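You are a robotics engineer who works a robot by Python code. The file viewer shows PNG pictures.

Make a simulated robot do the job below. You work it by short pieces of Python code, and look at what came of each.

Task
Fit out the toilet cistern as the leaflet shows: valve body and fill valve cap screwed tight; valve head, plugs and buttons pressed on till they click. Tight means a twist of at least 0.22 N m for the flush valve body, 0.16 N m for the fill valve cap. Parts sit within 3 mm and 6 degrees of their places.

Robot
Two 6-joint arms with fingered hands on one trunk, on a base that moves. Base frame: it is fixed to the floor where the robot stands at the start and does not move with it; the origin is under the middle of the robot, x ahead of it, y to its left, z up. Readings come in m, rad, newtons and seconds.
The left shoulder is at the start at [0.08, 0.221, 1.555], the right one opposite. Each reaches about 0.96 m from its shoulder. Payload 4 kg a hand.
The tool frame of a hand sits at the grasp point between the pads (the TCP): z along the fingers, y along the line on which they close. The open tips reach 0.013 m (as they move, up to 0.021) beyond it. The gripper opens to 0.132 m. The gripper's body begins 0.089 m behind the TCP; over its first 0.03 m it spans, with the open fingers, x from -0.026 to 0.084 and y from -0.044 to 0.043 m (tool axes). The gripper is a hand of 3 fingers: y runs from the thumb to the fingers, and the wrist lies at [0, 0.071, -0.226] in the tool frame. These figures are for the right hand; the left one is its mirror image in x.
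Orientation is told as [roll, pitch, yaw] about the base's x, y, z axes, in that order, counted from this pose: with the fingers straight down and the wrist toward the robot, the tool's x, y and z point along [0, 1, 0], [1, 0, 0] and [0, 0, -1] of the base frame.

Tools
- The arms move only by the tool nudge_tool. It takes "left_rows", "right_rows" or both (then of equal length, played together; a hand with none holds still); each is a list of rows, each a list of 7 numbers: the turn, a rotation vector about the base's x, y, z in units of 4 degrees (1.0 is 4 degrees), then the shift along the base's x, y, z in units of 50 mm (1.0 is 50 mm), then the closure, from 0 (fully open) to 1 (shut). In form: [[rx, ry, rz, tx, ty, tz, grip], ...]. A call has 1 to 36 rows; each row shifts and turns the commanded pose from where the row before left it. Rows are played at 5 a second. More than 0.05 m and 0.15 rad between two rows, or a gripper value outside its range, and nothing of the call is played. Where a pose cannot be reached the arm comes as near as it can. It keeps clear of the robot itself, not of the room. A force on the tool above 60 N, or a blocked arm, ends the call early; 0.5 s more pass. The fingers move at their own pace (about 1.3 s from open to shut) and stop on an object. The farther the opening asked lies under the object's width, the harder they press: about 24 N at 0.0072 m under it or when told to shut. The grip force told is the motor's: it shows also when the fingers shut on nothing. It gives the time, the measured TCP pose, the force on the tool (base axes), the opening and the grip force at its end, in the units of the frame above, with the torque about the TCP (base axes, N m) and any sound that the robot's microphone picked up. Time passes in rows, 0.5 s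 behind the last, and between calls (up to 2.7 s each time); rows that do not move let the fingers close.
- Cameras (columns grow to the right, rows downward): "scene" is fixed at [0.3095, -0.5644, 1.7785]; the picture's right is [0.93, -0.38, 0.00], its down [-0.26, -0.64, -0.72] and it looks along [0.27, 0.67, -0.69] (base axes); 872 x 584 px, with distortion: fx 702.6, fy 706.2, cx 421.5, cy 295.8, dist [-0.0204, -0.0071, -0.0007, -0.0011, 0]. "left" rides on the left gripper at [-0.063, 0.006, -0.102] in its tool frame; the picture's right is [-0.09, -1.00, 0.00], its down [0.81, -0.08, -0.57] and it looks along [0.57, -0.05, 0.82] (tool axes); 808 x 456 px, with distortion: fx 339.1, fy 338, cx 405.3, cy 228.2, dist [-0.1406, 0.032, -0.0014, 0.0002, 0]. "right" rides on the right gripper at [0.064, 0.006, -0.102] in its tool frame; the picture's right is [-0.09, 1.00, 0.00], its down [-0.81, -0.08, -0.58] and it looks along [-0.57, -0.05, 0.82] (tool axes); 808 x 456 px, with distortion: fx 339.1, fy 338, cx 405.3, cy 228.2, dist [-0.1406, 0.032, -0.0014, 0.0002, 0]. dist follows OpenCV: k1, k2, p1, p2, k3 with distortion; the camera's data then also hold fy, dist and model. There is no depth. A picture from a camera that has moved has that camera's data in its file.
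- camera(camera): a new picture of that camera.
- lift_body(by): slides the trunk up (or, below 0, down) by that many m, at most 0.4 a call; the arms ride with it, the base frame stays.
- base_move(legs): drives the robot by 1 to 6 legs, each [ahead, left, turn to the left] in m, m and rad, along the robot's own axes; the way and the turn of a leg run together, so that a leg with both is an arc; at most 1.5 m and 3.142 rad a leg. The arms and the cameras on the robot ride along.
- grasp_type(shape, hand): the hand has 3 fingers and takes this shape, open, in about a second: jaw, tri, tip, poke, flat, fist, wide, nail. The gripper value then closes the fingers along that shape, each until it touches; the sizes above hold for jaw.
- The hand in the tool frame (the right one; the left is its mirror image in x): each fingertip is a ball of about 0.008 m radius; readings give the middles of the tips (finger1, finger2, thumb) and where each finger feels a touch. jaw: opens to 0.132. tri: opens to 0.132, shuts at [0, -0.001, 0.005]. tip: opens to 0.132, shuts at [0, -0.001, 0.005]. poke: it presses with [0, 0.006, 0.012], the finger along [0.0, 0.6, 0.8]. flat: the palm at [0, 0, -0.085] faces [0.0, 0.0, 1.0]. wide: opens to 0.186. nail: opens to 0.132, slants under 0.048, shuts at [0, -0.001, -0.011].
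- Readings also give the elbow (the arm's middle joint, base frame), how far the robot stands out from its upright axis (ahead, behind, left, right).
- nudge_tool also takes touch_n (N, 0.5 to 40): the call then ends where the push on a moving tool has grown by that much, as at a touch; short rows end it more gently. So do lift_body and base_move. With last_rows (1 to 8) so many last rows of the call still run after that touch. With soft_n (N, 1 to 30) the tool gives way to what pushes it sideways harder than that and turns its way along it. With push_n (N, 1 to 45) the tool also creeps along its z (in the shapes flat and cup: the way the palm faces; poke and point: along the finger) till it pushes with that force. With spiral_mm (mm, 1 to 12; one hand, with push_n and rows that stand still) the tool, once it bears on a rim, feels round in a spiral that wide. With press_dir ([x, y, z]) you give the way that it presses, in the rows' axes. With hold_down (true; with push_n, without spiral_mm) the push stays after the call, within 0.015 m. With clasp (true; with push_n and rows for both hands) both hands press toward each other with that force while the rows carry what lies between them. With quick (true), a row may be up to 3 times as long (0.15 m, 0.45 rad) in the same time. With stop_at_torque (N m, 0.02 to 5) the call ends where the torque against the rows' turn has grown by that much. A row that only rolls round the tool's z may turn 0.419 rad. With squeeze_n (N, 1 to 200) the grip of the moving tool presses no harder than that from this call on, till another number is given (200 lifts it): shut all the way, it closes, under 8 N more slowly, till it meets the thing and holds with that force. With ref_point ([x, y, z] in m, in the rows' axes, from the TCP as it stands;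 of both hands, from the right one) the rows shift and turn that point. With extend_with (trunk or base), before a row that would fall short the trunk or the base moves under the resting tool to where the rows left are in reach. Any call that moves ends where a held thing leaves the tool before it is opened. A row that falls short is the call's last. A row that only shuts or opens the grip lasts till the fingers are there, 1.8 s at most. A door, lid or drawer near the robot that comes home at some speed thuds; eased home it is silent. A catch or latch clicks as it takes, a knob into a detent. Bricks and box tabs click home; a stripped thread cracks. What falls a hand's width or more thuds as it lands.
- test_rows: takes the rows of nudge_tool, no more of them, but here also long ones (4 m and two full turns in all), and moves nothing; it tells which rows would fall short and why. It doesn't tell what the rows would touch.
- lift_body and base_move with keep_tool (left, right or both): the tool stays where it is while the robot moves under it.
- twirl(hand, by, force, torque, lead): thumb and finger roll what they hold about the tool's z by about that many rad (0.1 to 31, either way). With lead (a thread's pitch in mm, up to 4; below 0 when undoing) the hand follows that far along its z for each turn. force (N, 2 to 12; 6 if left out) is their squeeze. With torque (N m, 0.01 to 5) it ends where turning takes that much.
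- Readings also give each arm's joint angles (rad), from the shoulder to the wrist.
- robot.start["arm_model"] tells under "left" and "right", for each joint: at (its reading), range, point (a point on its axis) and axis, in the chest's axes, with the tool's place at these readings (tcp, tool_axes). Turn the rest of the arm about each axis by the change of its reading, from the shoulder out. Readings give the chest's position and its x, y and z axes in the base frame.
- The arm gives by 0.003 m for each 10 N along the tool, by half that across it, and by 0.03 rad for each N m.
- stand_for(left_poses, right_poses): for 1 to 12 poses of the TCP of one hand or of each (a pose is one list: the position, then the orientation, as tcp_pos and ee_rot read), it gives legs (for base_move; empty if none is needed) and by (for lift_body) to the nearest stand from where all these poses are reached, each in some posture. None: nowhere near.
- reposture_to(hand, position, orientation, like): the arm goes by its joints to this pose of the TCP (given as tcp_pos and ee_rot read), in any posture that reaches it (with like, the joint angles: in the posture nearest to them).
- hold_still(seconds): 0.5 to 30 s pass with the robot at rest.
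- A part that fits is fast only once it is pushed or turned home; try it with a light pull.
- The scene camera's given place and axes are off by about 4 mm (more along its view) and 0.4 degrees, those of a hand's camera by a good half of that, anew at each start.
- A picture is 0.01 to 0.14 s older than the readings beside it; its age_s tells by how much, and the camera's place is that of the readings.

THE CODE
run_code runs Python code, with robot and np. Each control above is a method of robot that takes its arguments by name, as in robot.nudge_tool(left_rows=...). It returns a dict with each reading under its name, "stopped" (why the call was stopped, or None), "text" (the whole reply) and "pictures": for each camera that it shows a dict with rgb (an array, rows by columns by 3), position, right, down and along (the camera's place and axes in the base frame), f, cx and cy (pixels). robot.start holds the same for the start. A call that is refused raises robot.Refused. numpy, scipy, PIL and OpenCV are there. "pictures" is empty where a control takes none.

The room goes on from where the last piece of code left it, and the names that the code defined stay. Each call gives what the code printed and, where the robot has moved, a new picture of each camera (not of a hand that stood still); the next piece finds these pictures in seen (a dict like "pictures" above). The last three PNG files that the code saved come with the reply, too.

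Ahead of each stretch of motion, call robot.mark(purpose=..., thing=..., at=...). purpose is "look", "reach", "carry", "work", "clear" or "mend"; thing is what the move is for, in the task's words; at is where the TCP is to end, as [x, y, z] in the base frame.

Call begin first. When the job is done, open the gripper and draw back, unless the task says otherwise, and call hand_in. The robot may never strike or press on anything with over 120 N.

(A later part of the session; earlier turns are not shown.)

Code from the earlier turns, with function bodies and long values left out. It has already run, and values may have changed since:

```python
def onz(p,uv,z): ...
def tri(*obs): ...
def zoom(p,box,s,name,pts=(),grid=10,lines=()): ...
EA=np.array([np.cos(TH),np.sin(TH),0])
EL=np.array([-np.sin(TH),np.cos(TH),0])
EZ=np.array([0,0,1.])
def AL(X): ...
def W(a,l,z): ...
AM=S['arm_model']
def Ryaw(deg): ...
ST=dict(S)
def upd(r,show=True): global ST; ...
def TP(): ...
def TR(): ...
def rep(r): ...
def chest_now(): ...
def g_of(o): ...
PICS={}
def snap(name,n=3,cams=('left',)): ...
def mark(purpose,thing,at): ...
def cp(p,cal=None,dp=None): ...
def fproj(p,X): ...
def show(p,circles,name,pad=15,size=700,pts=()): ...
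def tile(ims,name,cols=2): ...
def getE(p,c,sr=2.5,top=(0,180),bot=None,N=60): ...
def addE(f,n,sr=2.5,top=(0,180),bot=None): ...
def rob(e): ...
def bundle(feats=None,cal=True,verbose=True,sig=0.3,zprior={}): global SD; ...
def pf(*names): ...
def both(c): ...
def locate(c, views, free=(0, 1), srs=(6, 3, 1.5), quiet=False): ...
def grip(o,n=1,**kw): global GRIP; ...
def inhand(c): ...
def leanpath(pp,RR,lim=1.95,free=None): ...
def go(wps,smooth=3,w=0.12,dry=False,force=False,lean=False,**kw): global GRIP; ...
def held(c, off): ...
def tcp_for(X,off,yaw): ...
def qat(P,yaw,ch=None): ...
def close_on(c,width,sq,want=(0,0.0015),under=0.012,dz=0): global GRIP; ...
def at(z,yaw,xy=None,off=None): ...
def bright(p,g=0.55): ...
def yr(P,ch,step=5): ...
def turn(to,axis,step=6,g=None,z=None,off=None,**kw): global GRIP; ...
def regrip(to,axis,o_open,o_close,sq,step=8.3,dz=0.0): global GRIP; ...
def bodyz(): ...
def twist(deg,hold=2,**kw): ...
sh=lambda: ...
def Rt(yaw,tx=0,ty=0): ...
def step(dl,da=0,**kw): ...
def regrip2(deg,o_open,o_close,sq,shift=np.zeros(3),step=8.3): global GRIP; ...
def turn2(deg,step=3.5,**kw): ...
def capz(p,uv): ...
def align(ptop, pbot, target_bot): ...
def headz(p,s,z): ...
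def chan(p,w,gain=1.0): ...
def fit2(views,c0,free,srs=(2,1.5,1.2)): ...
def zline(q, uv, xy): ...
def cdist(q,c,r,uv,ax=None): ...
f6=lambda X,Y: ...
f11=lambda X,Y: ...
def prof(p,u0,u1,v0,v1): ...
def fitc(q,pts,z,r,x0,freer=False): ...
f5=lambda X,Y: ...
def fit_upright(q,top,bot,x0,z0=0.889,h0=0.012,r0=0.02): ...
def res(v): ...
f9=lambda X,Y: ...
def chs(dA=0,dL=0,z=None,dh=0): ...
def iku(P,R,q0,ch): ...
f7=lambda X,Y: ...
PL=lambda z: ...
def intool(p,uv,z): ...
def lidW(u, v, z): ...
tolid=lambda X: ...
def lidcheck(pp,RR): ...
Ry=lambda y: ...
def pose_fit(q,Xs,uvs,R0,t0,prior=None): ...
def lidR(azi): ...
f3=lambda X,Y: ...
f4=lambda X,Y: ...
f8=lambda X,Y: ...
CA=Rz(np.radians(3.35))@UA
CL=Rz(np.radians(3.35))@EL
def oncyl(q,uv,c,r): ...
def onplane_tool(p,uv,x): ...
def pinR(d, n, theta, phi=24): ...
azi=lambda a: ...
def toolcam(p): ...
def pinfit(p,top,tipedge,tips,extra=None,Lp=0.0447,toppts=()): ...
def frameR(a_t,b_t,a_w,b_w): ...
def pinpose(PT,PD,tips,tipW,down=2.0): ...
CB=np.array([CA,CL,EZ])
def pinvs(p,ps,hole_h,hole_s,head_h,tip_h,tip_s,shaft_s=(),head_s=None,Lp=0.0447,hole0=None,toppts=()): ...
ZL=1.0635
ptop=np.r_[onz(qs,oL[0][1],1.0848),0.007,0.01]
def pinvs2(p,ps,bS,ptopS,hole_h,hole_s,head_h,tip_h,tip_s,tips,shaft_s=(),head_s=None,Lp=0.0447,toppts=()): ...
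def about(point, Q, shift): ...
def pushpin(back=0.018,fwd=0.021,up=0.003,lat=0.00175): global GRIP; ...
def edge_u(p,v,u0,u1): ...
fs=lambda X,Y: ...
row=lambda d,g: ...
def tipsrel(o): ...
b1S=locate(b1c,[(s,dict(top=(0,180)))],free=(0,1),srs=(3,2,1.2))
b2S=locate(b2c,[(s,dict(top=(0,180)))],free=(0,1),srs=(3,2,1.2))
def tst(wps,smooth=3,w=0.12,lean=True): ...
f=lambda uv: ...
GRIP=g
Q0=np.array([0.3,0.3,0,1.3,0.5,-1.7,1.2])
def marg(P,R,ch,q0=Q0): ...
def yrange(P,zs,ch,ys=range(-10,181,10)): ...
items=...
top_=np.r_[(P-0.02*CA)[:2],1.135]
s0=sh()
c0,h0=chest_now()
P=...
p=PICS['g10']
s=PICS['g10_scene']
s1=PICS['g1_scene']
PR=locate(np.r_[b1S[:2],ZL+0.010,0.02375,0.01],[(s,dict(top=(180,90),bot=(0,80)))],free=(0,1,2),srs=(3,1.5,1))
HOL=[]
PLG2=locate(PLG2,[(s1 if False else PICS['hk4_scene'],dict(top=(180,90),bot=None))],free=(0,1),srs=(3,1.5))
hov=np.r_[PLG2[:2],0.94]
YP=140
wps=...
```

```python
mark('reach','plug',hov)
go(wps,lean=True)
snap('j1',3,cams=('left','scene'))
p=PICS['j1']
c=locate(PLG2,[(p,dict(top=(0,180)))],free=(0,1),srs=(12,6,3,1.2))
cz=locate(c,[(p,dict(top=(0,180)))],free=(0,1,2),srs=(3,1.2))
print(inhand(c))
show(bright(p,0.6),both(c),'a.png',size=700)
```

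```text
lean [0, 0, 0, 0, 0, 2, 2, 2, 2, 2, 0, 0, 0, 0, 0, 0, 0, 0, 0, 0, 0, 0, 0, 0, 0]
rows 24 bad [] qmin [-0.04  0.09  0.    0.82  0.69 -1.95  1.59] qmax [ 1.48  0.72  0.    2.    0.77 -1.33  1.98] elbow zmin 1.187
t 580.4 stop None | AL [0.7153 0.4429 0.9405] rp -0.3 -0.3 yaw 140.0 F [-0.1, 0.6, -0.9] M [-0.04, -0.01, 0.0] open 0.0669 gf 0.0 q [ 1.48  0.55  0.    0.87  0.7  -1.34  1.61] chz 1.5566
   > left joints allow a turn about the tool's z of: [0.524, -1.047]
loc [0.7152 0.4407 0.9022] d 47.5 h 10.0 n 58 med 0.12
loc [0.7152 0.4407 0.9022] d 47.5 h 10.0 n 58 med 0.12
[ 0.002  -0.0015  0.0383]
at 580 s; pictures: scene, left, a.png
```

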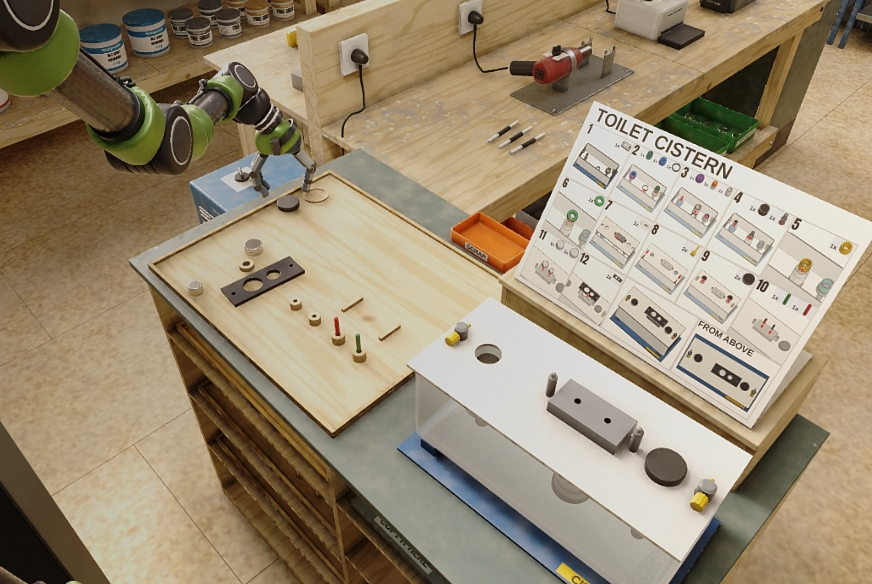

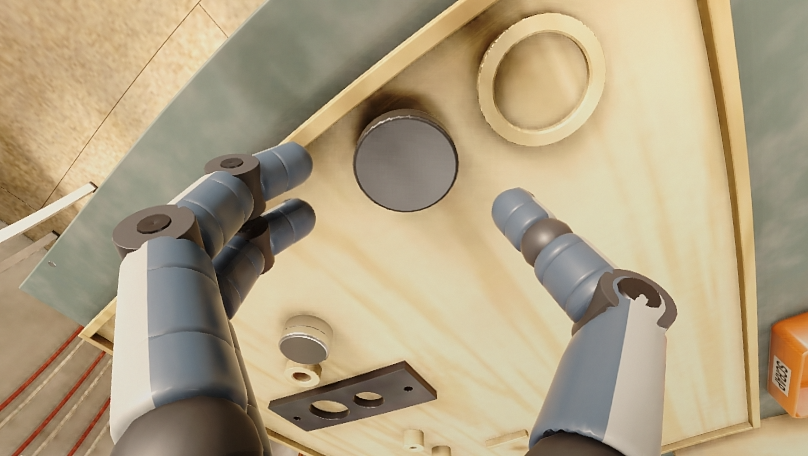

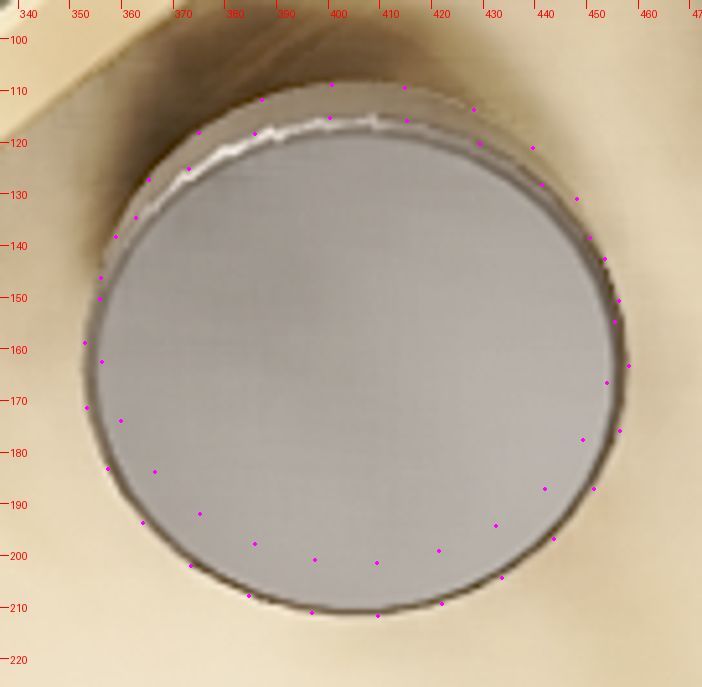

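```python
q=cp(p)
zoom(bright(p,1.0),(280,20,470,160),6,'a.png')
for z in (0.889,0.899):
    print(z,[ (AL(onz(q,np.array(u,float),z))-AL(c[:3])).round(4)[:2] for u in ((320,135),(360,100),(400,68))])
```

```text
0.889 [array([-0.0269,  0.032 ]), array([-0.0012,  0.0337]), array([0.0213, 0.0345])]
0.899 [array([-0.0227,  0.0333]), array([0.0013, 0.0349]), array([0.0223, 0.0356])]
at 580 s; pictures: a.png
```

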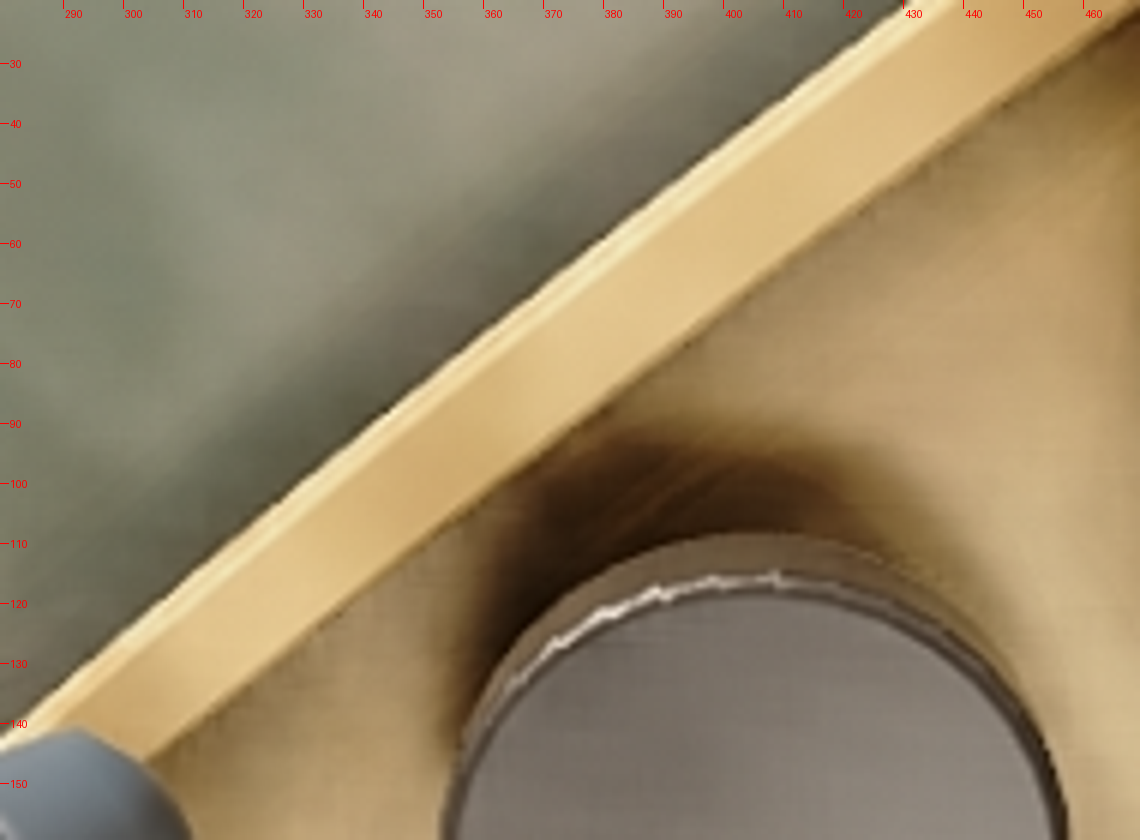

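```python
ring=[(AL(onz(q,np.array(u,float),0.893))-AL(c[:3]))[:2]*1e3 for u in ((477,85),(484,120),(505,141),(535,146),(570,136),(605,75),(545,13))]
print(np.round(ring,1))
for y in (160,165,170,175):
    R=Ryaw(y); tips=[AL(c[:3]+R@np.array(t))[:2]*1e3-AL(c[:3])[:2]*1e3 for t in ((-0.012,0.036,0),(0.012,0.036,0),(0,-0.039,0))]
    print(y,np.round(tips,1).tolist(),[np.round(marg(np.r_[c[:2],z],R,chest_now())[0],2) for z in (0.903,0.94)])
```

```text
[[ 44.7  10.9]
 [ 39.8  -4.3]
 [ 43.3 -18.6]
 [ 54.2 -28.7]
 [ 70.4 -33.4]
 [ 94.3 -15.7]
 [ 81.4  20.7]]
160 [[-29.7, 23.6], [-37.9, 1.0], [36.6, -13.3]] [np.float64(0.4), np.float64(0.4)]
165 [[-31.7, 20.9], [-37.9, -2.3], [37.7, -10.1]] [np.float64(0.41), np.float64(0.41)]
170 [[-33.4, 18.1], [-37.5, -5.6], [38.4, -6.8]] [np.float64(0.41), np.float64(0.41)]
175 [[-34.8, 15.1], [-36.9, -8.8], [38.9, -3.4]] [np.float64(0.42), np.float64(0.42)]
at 580 s; pictures: none, as the robot has not moved
```

```python
PLG2=c.copy(); YP=163
tgt=tcp_for(np.r_[PLG2[:2],0.919],np.array([0,0.001,0]),YP)
mark('reach','plug',tgt-[0,0,0.015])
go([(tgt,YP,g_of(0.053),0.008)],smooth=2)
snap('j2',3)
p=PICS['j2']
c=locate(PLG2,[(p,dict(top=(0,180)))],free=(0,1),srs=(6,3,1.2)); print(inhand(c),ST['left_fingertips'])
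```

```text
rows 5 bad [] qmin [ 1.46  0.46  0.    0.87  0.65 -1.34  1.61] qmax [ 1.48  0.54  0.    0.94  0.7  -1.06  1.95] elbow zmin 1.239
t 581.9 stop None | AL [0.7165 0.4396 0.9187] rp 0.3 0.3 yaw 162.8 F [0.0, 0.0, -0.7] M [-0.01, -0.03, 0.02] open 0.0531 gf 0.2 q [ 1.46  0.48  0.    0.92  0.66 -1.06  1.94] chz 1.5566
   > left joints allow a turn about the tool's z of: [0.698, -0.698]
loc [0.7161 0.4412 0.9022] d 47.5 h 10.0 n 60 med 0.14
[-0.0015  0.001   0.0165] [[-0.0124, 0.0354, 0.0048], [0.0123, 0.0341, 0.005], [0.0004, -0.0356, 0.0043]]
at 582 s; pictures: scene, left
```

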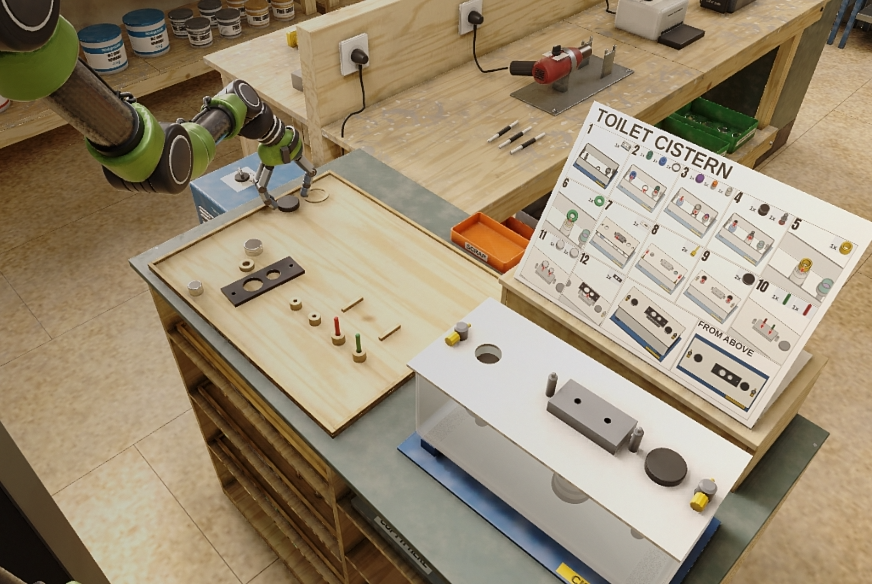

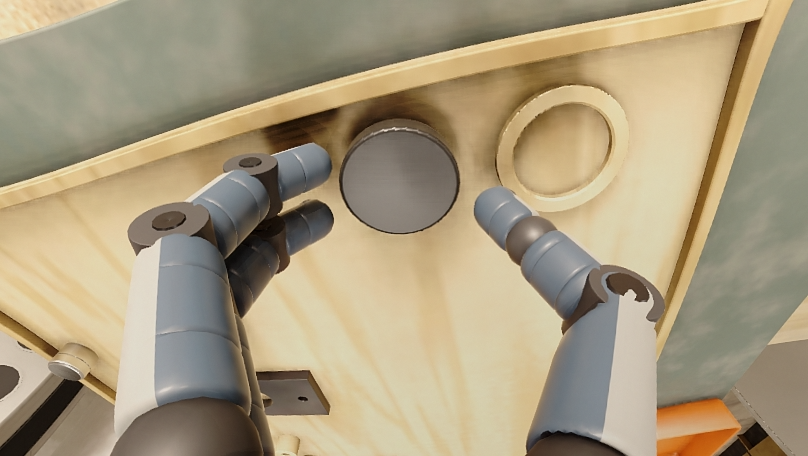

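```python
e=inhand(c); d=TR()@np.array([e[0]+0.0006,e[1]-0.0012,0]); dz=0.9045-TP()[2]
rows=[row([d[0],d[1],dz/4],GRIP)]+[row([0,0,dz/4],GRIP)]*3
r=upd(robot.nudge_tool(left_rows=rows,touch_n=3))
if not r['stopped']:
    GRIP=g_of(0.034); r=upd(robot.nudge_tool(left_rows=[row([0,0,0],GRIP)],squeeze_n=12))
    print(ST['left_fingertips'])
snap('j3',3)
p=PICS['j3']
c3=locate(c,[(p,dict(top=(0,180)))],free=(0,1),srs=(4,2,1.2)); print(inhand(c3))
show(bright(p,0.6),both(c3),'a.png',pad=60,size=800)
```

```text
t 583.2 stop None | AL [0.7169 0.4417 0.9056] rp 0.3 0.3 yaw 162.8 F [-0.6, -1.4, 0.6] M [-0.02, -0.03, -0.02] open 0.0531 gf 0.1 q [ 1.46  0.5   0.    0.85  0.68 -1.02  1.9 ] chz 1.5566
   > left_touch: [-, -, [-0.0047, -0.0398, 0.0119]]
   > left joints allow a turn about the tool's z of: [0.698, -0.698]
t 584.4 stop None | AL [0.7169 0.4427 0.9049] rp 0.3 0.3 yaw 162.8 F [0.3, 0.0, 0.7] M [0.0, -0.01, -0.02] open 0.0424 gf 12.3 q [ 1.46  0.5   0.    0.85  0.68 -1.02  1.9 ] chz 1.5566
   > left_mean force: [0.17, -0.1, 0.39]
   > left_touch: [[-0.0088, 0.0231, 0.0054], [0.0091, 0.0242, 0.0048], [0.0013, -0.0232, 0.0036]]
   > left joints allow a turn about the tool's z of: [0.698, -0.698]
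[[-0.0115, 0.028, 0.0049], [0.0122, 0.0294, 0.0051], [-0.0001, -0.029, 0.0036]]
loc [0.7155 0.4409 0.9022] d 47.5 h 10.0 n 33 med 0.71
[0.0021 0.0009 0.0027]
at 584 s; pictures: scene, left, a.png
```

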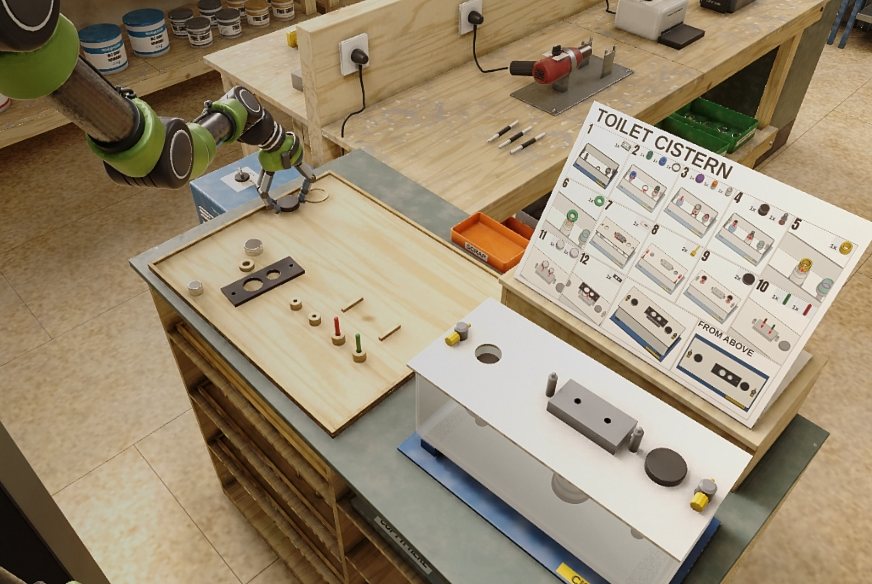

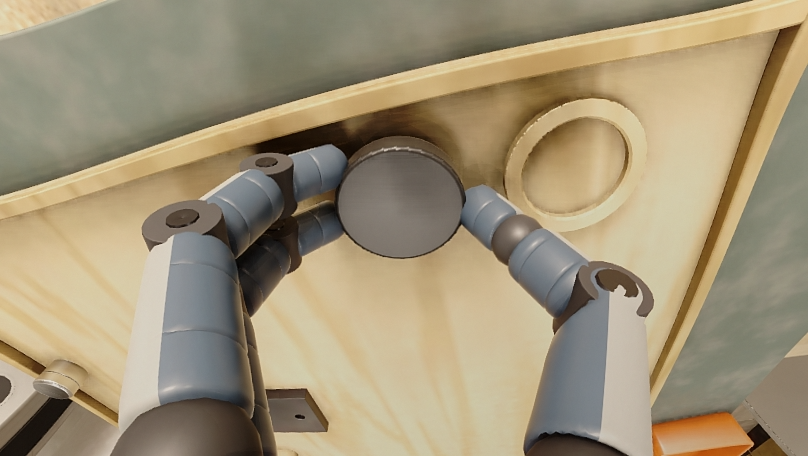

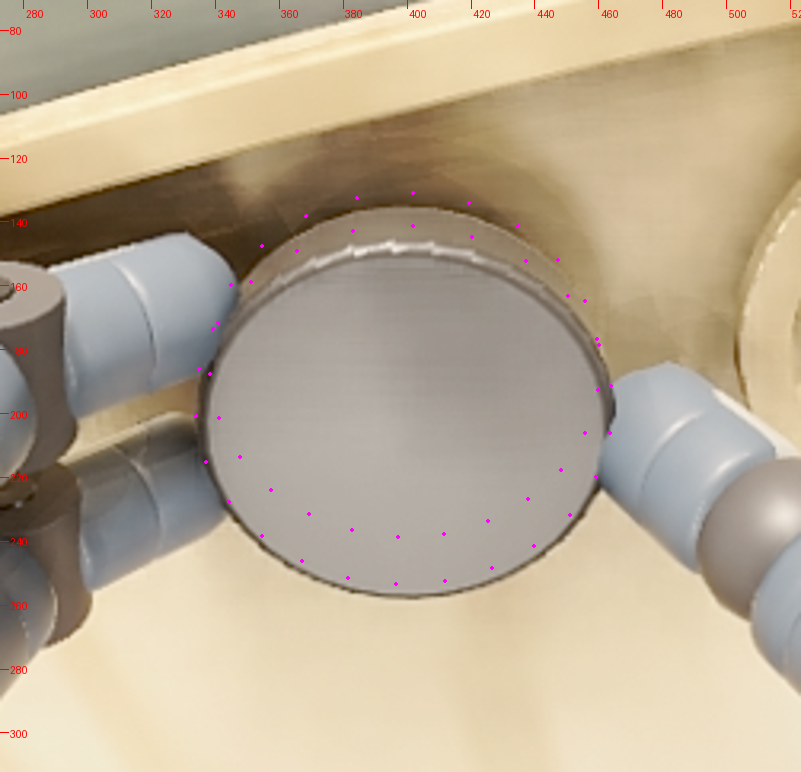

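```python
c3=locate(np.r_[c3[:3]+TR()@np.array([0.0015,0,0]),c3[3:]],[(p,dict(top=(0,180)))],free=(0,1,2),srs=(4,2,1.2)); print(inhand(c3))
OFP=inhand(c3); PLG2=c3.copy()
YQ=48
hov=tcp_for(np.r_[b2S[:2],1.104],OFP,YQ)
P=TP()
wps=[(P+[0,0,0.03],None,None,0.015),(W(0.66,0.22,1.06),125,None,0.045),(W(0.60,-0.08,1.118),70,None,0.045),(hov+[0,0,0.01]+0.03*CL,YQ,None,0.03),(hov,YQ,None,0.015)]
t=tst(wps,w=0.13)
```

```text
loc [0.7156 0.4397 0.9039] d 47.5 h 10.0 n 56 med 0.15
[0.0032 0.0004 0.001 ]
lean [0, 0, 0, 0, 0, 0, 0, 0, 0, 0, 0, 0, 0, 0, 0, 1, 4, 4, 4, 6, 6, 6, 3, 1, 0]
rows 24 bad [] qmin [ 0.13  0.08  0.    0.85  0.63 -1.94  1.73] qmax [ 1.46  0.49  0.    2.    0.78 -1.02  2.  ] elbow zmin 1.187
every row is in reach
left fingertips at the last pose, as now bent (base frame): [[0.659, 0.019, 1.1], [0.637, 0.028, 1.1], [0.628, -0.03, 1.102]]
at 584 s; pictures: scene
```

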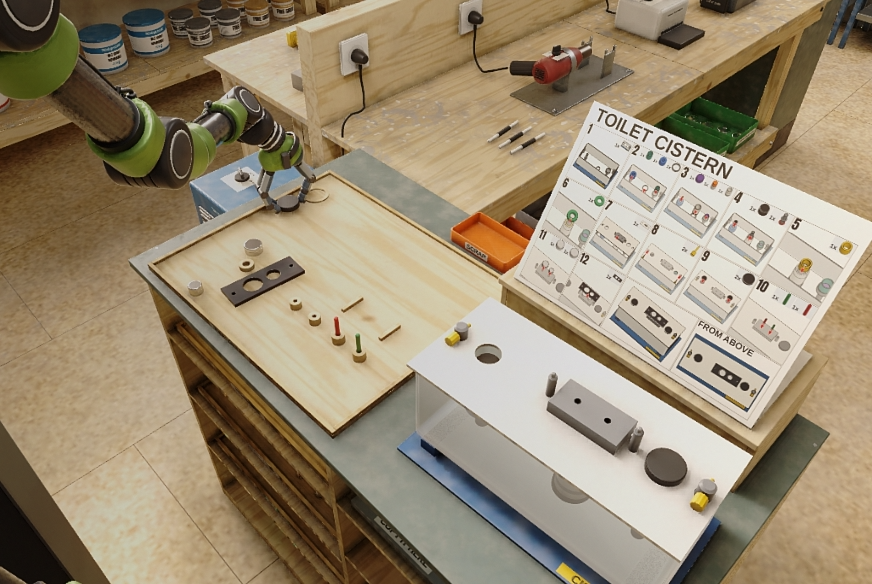

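```python
r=robot.camera(camera='left'); print({k:r[k] for k in r if k in('left_tcp_pos','left_ee_rot','time')}, ST['left_tcp_pos'], list(r.keys()))
for k in ('g3','g5','g6','g7','g8','j1','j2','j3'):
    p_=PICS[k]; print(k,(p_['R'].T@(np.array(p_['position'])-p_['tcp'])*1e3).round(1))
```

```text
{} [0.5036, 0.6755, 0.9049] ['stopped', 'text', 'taken', 'pictures']
g3 [ -64.8    6.8 -102.5]
g5 [ -63.4    5.5 -102.2]
g6 [ -63.9    4.6 -101.9]
g7 [ -63.2    4.1 -101.1]
g8 [ -63.3    7.8 -102.1]
j1 [ -63.8    5.2 -101.3]
j2 [ -64.8    5.1 -101.7]
j3 [ -62.1    5.3 -102.9]
at 584 s; pictures: none, as the robot has not moved
```

```python
MNT=np.mean([p_['R'].T@(np.array(p_['position'])-p_['tcp']) for p_ in PICS.values() if isinstance(p_,dict) and p_.get('cam')=='left' and 'tcp' in p_],0); print(MNT)
def tcpof(p): return np.array(p['position'])-p['R']@MNT
def inh(c,p): return p['R'].T@(np.array(c[:3])-tcpof(p))
def heldp(c,off,p): c=np.array(c,float); c[:3]=tcpof(p)+p['R']@off; return c
OFP=inh(c3,p); print(OFP)
hov=tcp_for(np.r_[b2S[:2],1.104],OFP,YQ)
wps=[(P+[0,0,0.03],None,None,0.015),(W(0.66,0.22,1.06),125,None,0.045),(W(0.60,-0.08,1.118),70,None,0.045),(hov+[0,0,0.01]+0.03*CL,YQ,None,0.03),(hov,YQ,None,0.015)]
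mark('carry','plug',hov)
go(wps,lean=True,w=0.13)
snap('j4',3,cams=('left','scene'))
p=PICS['j4']
ch=locate(heldp(PLG2,OFP,p),[(p,dict(top=(0,180)))],free=(0,1),srs=(5,3,1.2)); print(inh(ch,p),OFP)
bh=locate(b2S,[(p,dict(top=(0,45)))],free=(0,1),srs=(5,3,1.5)); print('hole shift',(CB@(bh[:3]-b2S[:3])*1e3).round(1),'plug-hole',(CB@(ch[:3]-bh[:3])*1e3).round(1))
tile([show(bright(p,0.8),[ch,bh,np.r_[ptop[:3],0.0069]],None,pad=30,size=800),show(PICS['j4_scene'],[ch,b2S],None,pad=20,size=700)],'a.png')
```

```text
[-0.0636  0.0061 -0.1017]
[0.0017 0.0011 0.0022]
lean [0, 0, 0, 0, 0, 0, 0, 0, 0, 0, 0, 0, 0, 0, 0, 1, 4, 4, 4, 6, 6, 6, 3, 1, 0]
rows 24 bad [] qmin [ 0.13  0.08  0.    0.85  0.63 -1.95  1.73] qmax [ 1.46  0.49  0.    2.    0.78 -1.02  2.  ] elbow zmin 1.187
t 590.3 stop None | AL [ 0.5901 -0.2385  1.1062] rp -0.1 -0.1 yaw 48.2 F [-0.7, -0.3, 0.4] M [-0.03, 0.01, 0.03] open 0.0413 gf 11.8 q [ 0.13  0.41  0.    1.59  0.75 -1.94  1.79] chz 1.5561
   > left_touch: [[-0.0104, 0.0231, 0.0045], [0.0091, 0.0228, 0.0047], [0.0008, -0.0238, 0.0041]]
   > left joints allow a turn about the tool's z of: [0.0, -1.222]
loc [ 0.5902 -0.237   1.1032] d 47.5 h 10.0 n 53 med 0.15
[0.0008 0.0011 0.0022] [0.0017 0.0011 0.0022]
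loc [ 0.5895 -0.2347  1.0635] d 36.8 h 3.0 n 15 med 0.19
hole shift [-0.2 -0.3  0. ] plug-hole [ 0.6 -2.4 39.7]
at 590 s; pictures: scene, left, a.png
```

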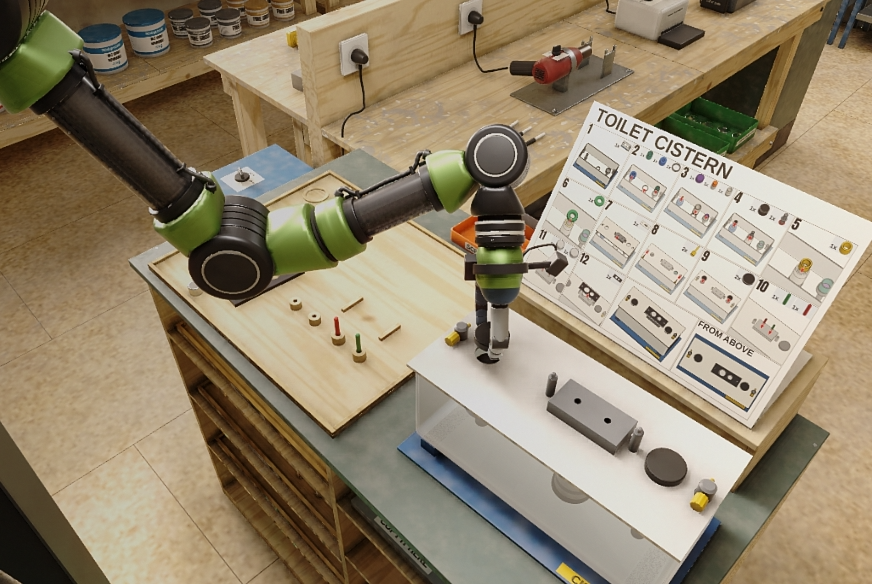

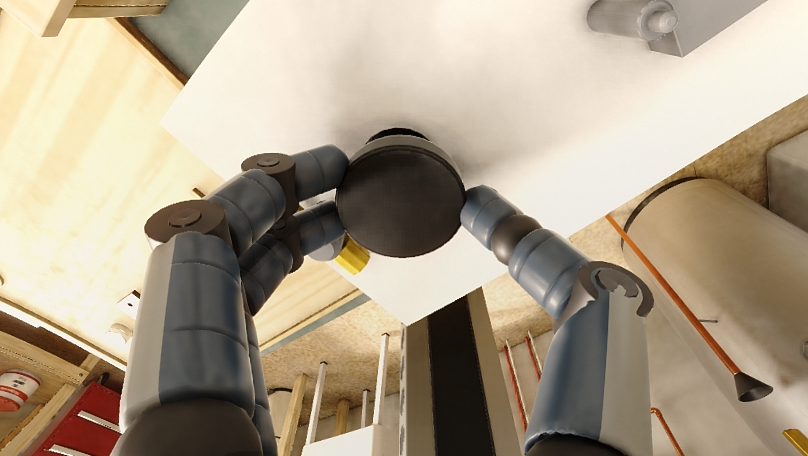

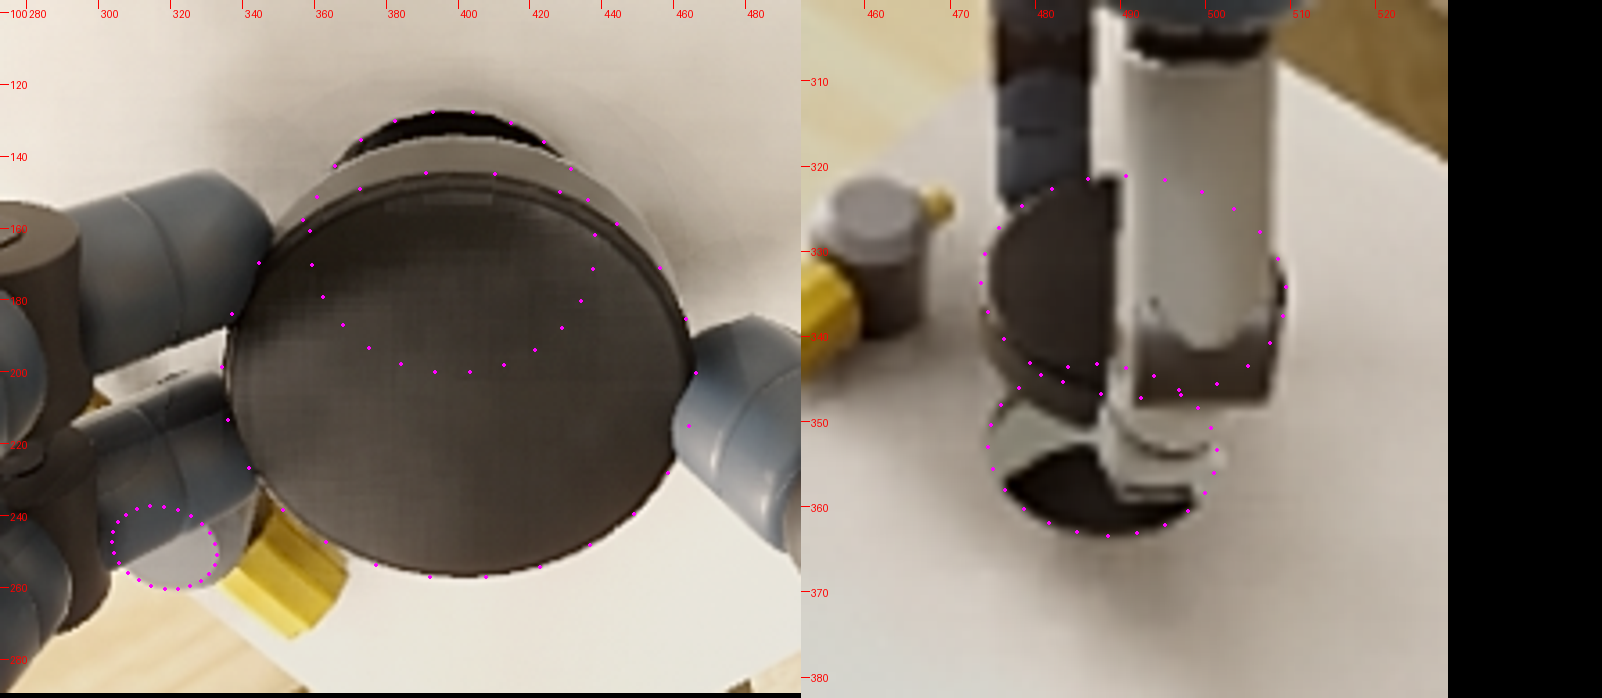

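```python
OFP=inh(ch,p); d=bh[:3]-ch[:3]
mark('carry','plug',TP()+[d[0],d[1],-0.028])
rows=[row([d[0],d[1],-0.005],GRIP)]+[row([0,0,-0.005],GRIP)]*3+[row([0,0,-0.003],GRIP)]+[row([0,0,-0.0012],GRIP)]*9
r=upd(robot.nudge_tool(left_rows=rows,touch_n=4))
snap('j5',3,cams=('left','scene'))
p=PICS['j5']; s=PICS['j5_scene']
ch=locate(heldp(PLG2,OFP,p),[(p,dict(top=(0,180)))],free=(0,1),srs=(3,1.2)); print(inh(ch,p),OFP, 'plug-hole',(CB@(ch[:3]-bh[:3])*1e3).round(1))
tile([show(bright(p,0.8),[ch,np.r_[ptop[:3],0.0069]],None,pad=30,size=800),show(s,both(np.r_[b2S[:2],ZL+0.012,0.02375,0.01]),None,pad=20,size=700)],'a.png')
```

```text
t 593.2 stop stopped in row 12 (left hand): the force on the tool changed by as much as was asked; the commanded pose now lies on the row's line, as far along as the tool got | AL [ 0.5914 -0.2342  1.0798] rp -0.1 -0.1 yaw 48.2 F [-0.2, -0.1, -0.1] M [-0.01, -0.01, 0.04] open 0.0413 gf 11.9 q [ 0.13  0.38  0.    1.55  0.74 -1.89  1.74] chz 1.556
   > left_touch: [[-0.0101, 0.022, 0.0047], [0.0093, 0.0227, 0.0048], [0.0013, -0.0228, 0.004]]
   > left joints allow a turn about the tool's z of: [0.175, -1.396]
   > stopped in row 12 (left hand): the force on the tool changed by as much as was asked; the commanded pose now lies on the row's line, as far along as the tool got
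loc [ 0.59   -0.2332  1.0778] d 47.5 h 10.0 n 52 med 0.12
[0.0008 0.0012 0.0022] [0.0008 0.0011 0.0022] plug-hole [ 0.6  1.5 14.3]
at 593 s; pictures: scene, left, a.png
```

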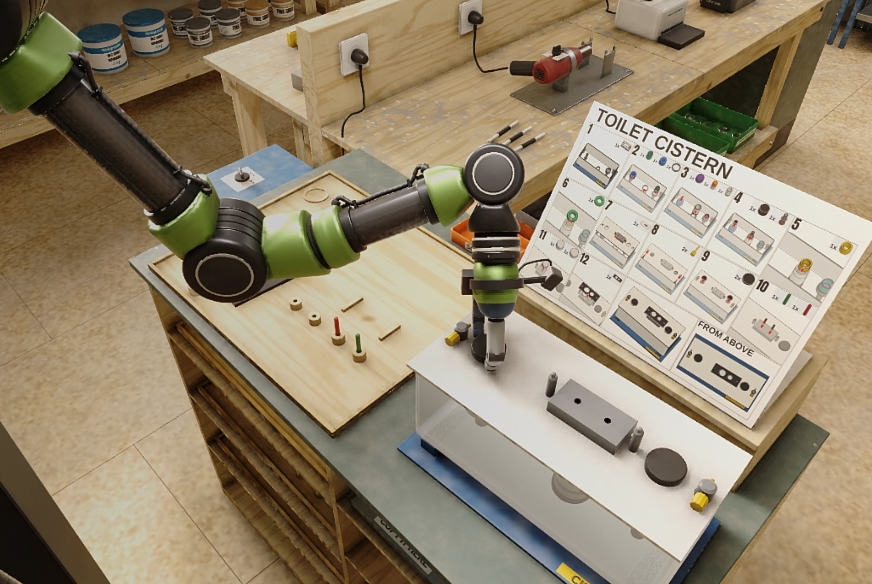

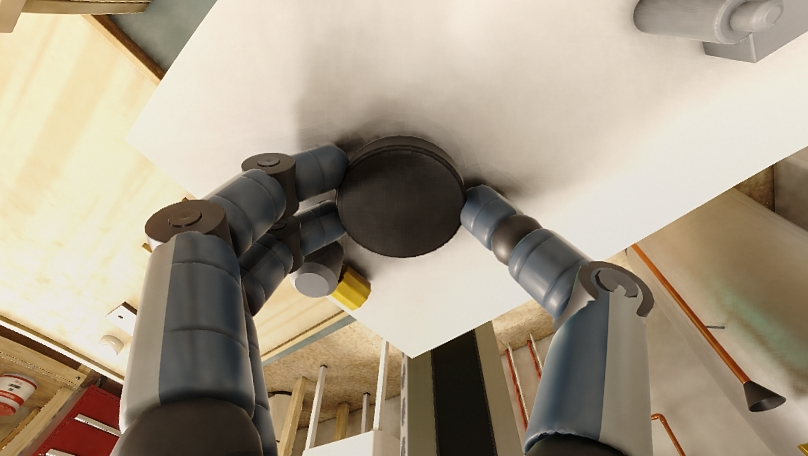

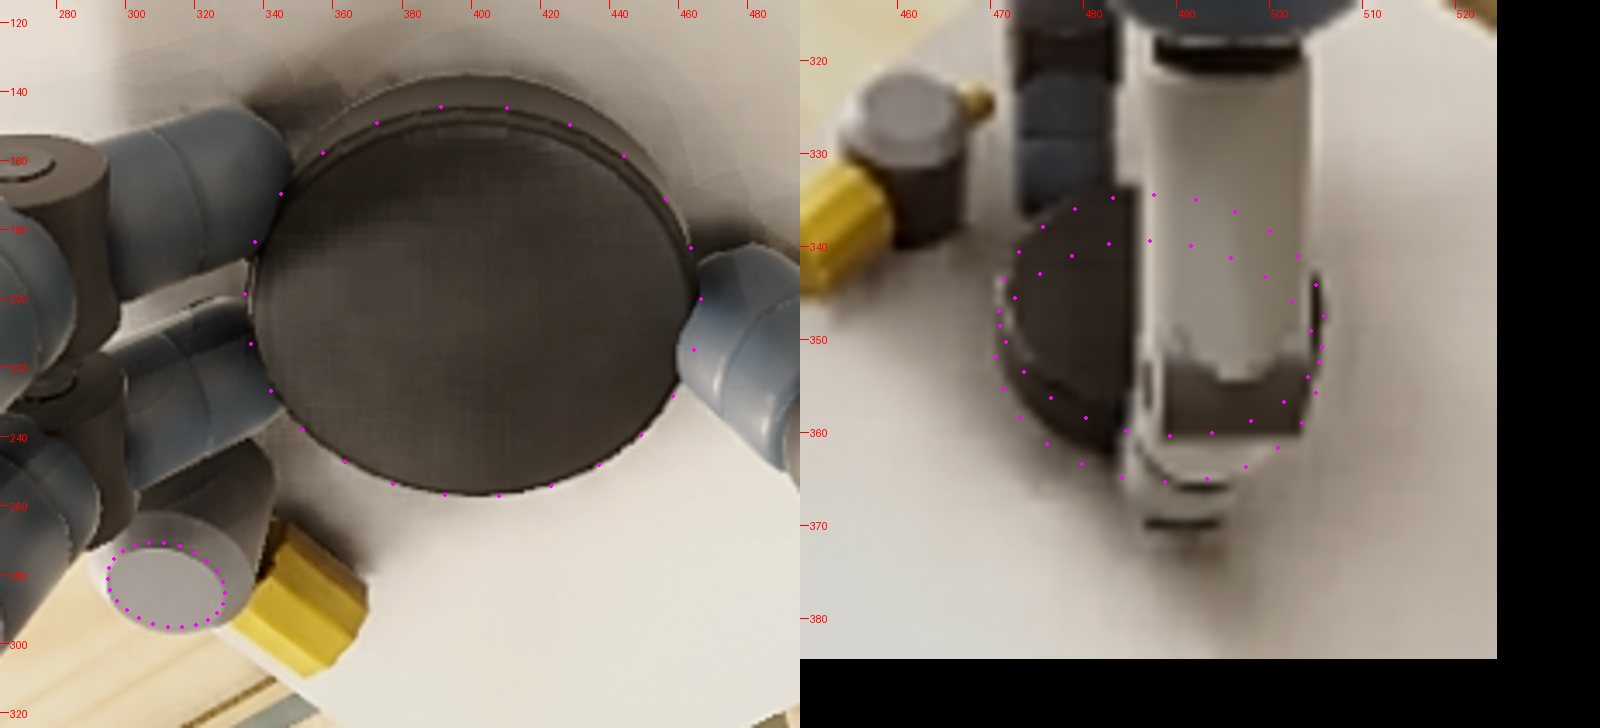

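```python
mark('clear','plug',TP()+[0,0,0.017])
g=g_of(0.051)
upd(robot.nudge_tool(left_rows=[row(-0.0005*CL-0.0003*CA-0.0005*EZ,GRIP),row([0,0,0],g),row([0,0,0.008],g),row([0,0,0.009],g)])); GRIP=g
snap('j6',3,cams=('left','scene'))
p=PICS['j6']; s=PICS['j6_scene']
c0_=np.r_[bh[:2],ZL+0.011,0.02375,0.01]
ch=locate(c0_,[(p,dict(top=(0,180)))],free=(0,1),srs=(6,3,1.2))
ch3=locate(c0_,[(p,dict(top=(0,180)))],free=(0,1,2),srs=(6,3,1.2))
tile([show(bright(p,0.8),both(ch)+[np.r_[ptop[:3],0.0069]],None,pad=30,size=700),show(s,both(np.r_[b2S[:2],ZL+0.010,0.02375,0.01]),None,pad=20,size=700)],'a.png')
```

```text
t 595.2 stop None | AL [ 0.5896 -0.2356  1.0957] rp -0.1 -0.1 yaw 48.2 F [0.0, 0.3, 0.8] M [-0.02, 0.04, 0.02] open 0.0511 gf 0.1 q [ 0.13  0.39  0.    1.58  0.75 -1.92  1.77] chz 1.5561
   > left joints allow a turn about the tool's z of: [0.175, -1.396]
loc [ 0.59   -0.2357  1.0745] d 47.5 h 10.0 n 58 med 0.48
loc [ 0.5904 -0.2359  1.0759] d 47.5 h 10.0 n 57 med 0.13
at 595 s; pictures: scene, left, a.png
```

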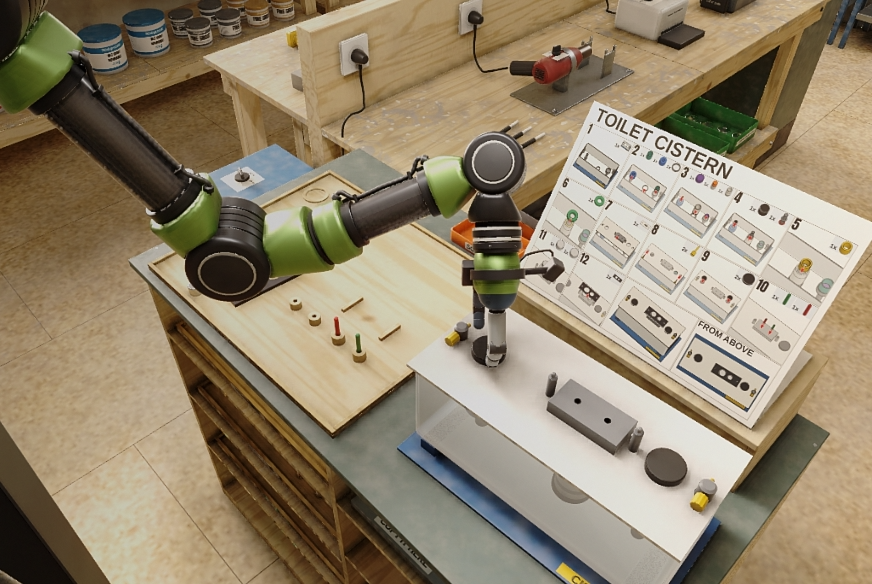

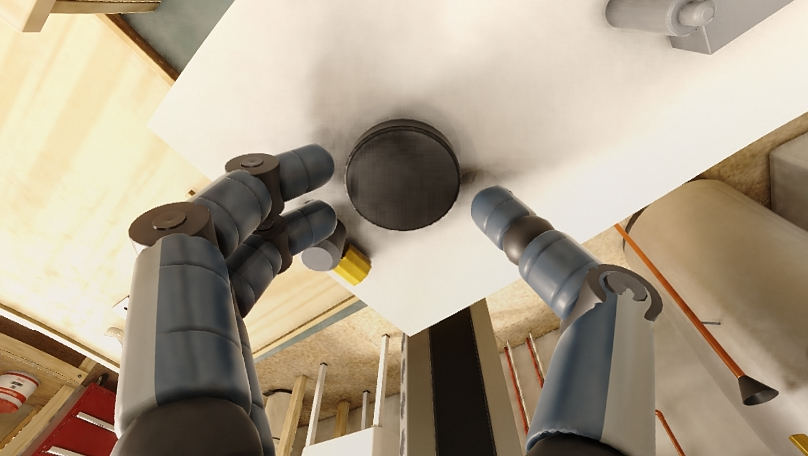

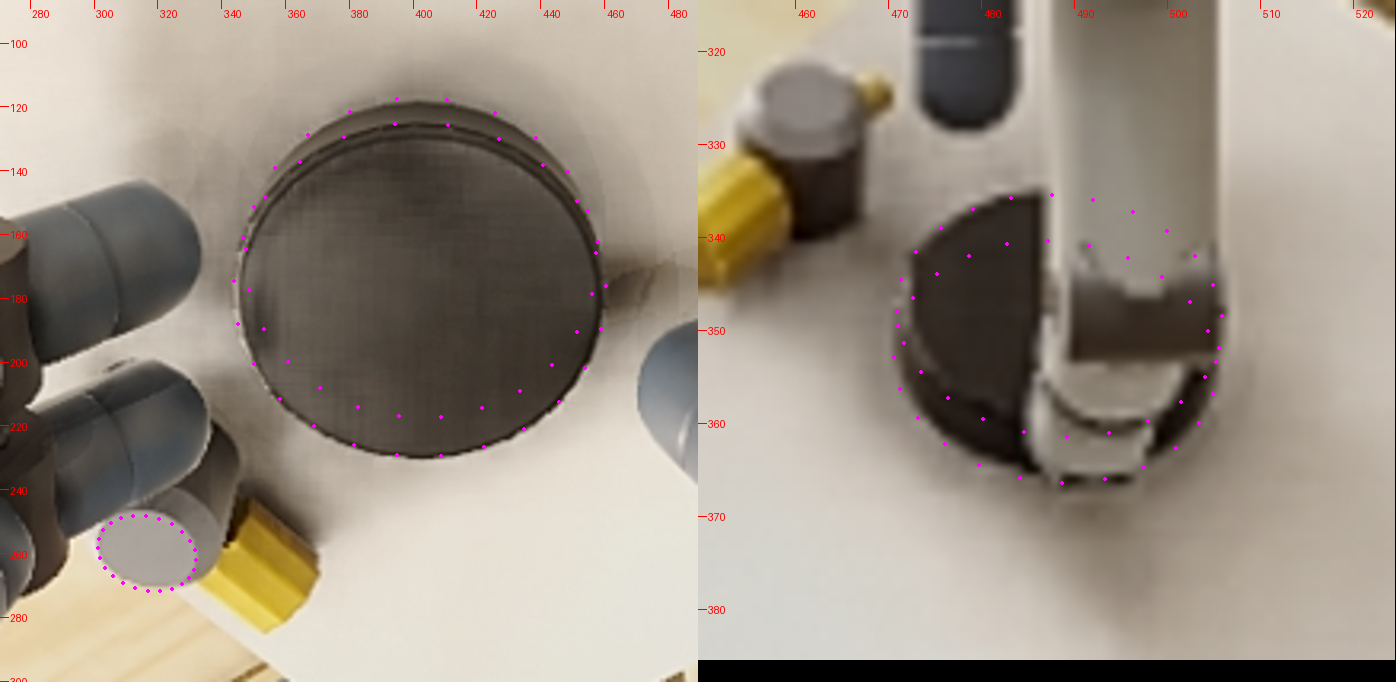

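```python
g=g_of(0.014); d=ch[:3]-tcpof(p)
mark('work','plug',np.r_[ch[:2],1.088])
rows=[row([d[0],d[1],0],g),row([0,0,0],g)]+[row([0,0,-0.0015],g)]*11
r=upd(robot.nudge_tool(left_rows=rows,touch_n=12)); GRIP=g
```

```text
t 598.8 stop stopped in row 11 (left hand): the force on the tool changed by as much as was asked; the commanded pose now lies on the row's line, as far along as the tool got | AL [ 0.5895 -0.2362  1.0903] rp -0.1 -0.1 yaw 48.1 F [-0.9, 0.8, 1.9] M [-0.05, 0.04, -0.01] open 0.0135 gf 0.1 q [ 0.13  0.39  0.    1.57  0.75 -1.91  1.76] chz 1.5559
   > left_touch: [-, [0.0144, 0.0143, 0.0151], [0.0021, -0.0175, 0.015]]
   > left joints allow a turn about the tool's z of: [0.175, -1.396]
   > heard: snap
   > stopped in row 11 (left hand): the force on the tool changed by as much as was asked; the commanded pose now lies on the row's line, as far along as the tool got
at 599 s; pictures: scene, left
```

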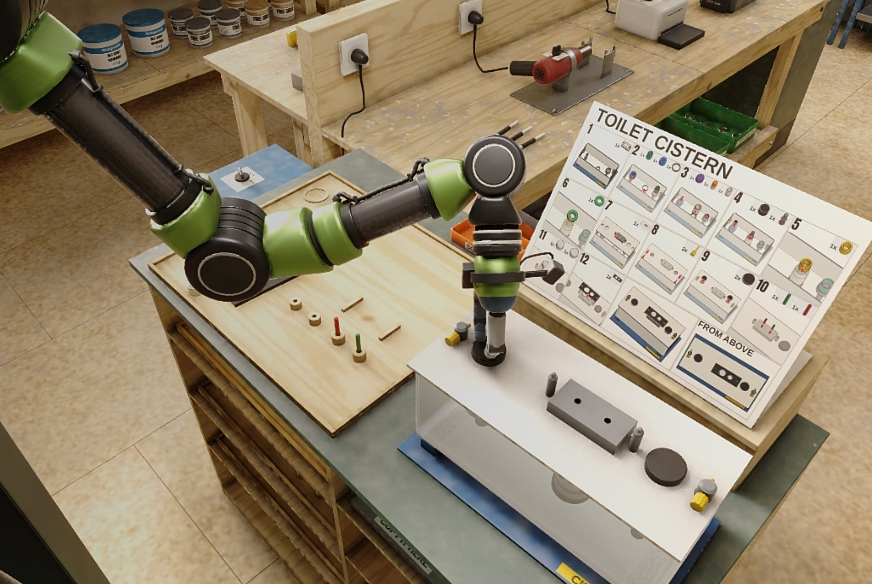

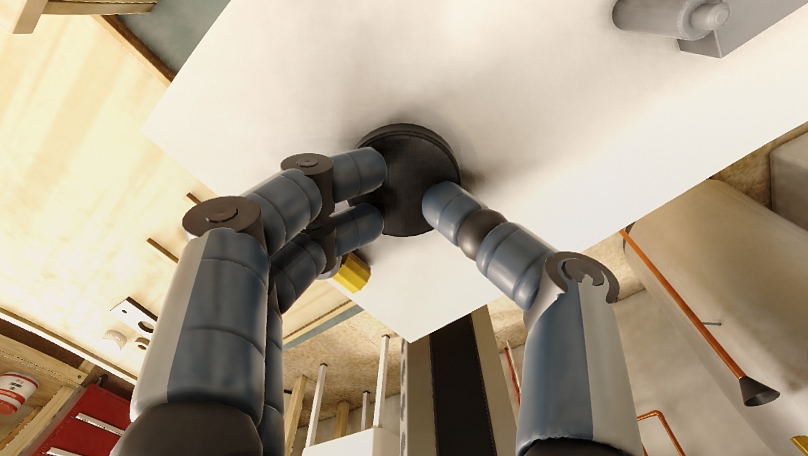

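```python
rodR=W(0.548,0.063,0.93); rodG=W(0.549,0.008,0.93)
out=[]
for k,p in PICS.items():
    if not isinstance(p,dict) or 'rgb' not in p or p.get('cam')!='left': continue
    q=cp(p); X=(rodR+rodG)/2; v=X-np.array(q['position']); d=v@np.array(q['along'])
    if d<0.03 or np.degrees(np.arccos(d/np.linalg.norm(v)))>52: continue
    u=fproj(q,X[None])[0]
    if 40<u[0]<770 and 30<u[1]<426: out.append((round(np.linalg.norm(v),3),k,u.round(0),round(np.degrees(np.arcsin(-v[2]/np.linalg.norm(v))))))
print(sorted(out,key=lambda o:o[0])[:14])
ims=[]
for k in [o[1] for o in sorted(out,key=lambda o:o[0])[:10:2]]+['j6_scene']:
    p=PICS[k]; U=fproj(cp(p),np.array([np.r_[r_[:2],z] for r_ in (rodR,rodG) for z in (0.885,0.95)]))
    box=(U[:,0].min()-25,U[:,1].min()-20,U[:,0].max()+25,U[:,1].max()+20); sc=600/max(box[2]-box[0],box[3]-box[1])
    ims.append(zoom(p,box,sc,None,pts=list(fproj(cp(p),np.array([np.r_[r_[:2],z] for r_ in (rodR,rodG) for z in (0.904,0.946)])))))
tile(ims,'a.png',cols=3)
```

```text
[(np.float64(0.134), 'c2', array([551., 142.]), 60), (np.float64(0.134), 'c3', array([544., 140.]), 61), (np.float64(0.168), 'h2', array([353., 337.]), 36), (np.float64(0.168), 'h3', array([356., 343.]), 35), (np.float64(0.172), 'a5', array([703., 317.]), 27), (np.float64(0.172), 'g0', array([703., 318.]), 27), (np.float64(0.186), 'c1', array([508., 100.]), 69), (np.float64(0.192), 'b2', array([226., 132.]), 57), (np.float64(0.194), 'b3', array([225., 140.]), 56), (np.float64(0.198), 'h1', array([369., 269.]), 48), (np.float64(0.202), 'm4', array([270.,  41.]), 52), (np.float64(0.203), 'm2', array([516., 244.]), 13), (np.float64(0.213), 'm1', array([499., 190.]), 23), (np.float64(0.224), 'm3', array([489., 158.]), 28)]
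at 599 s; pictures: a.png
```

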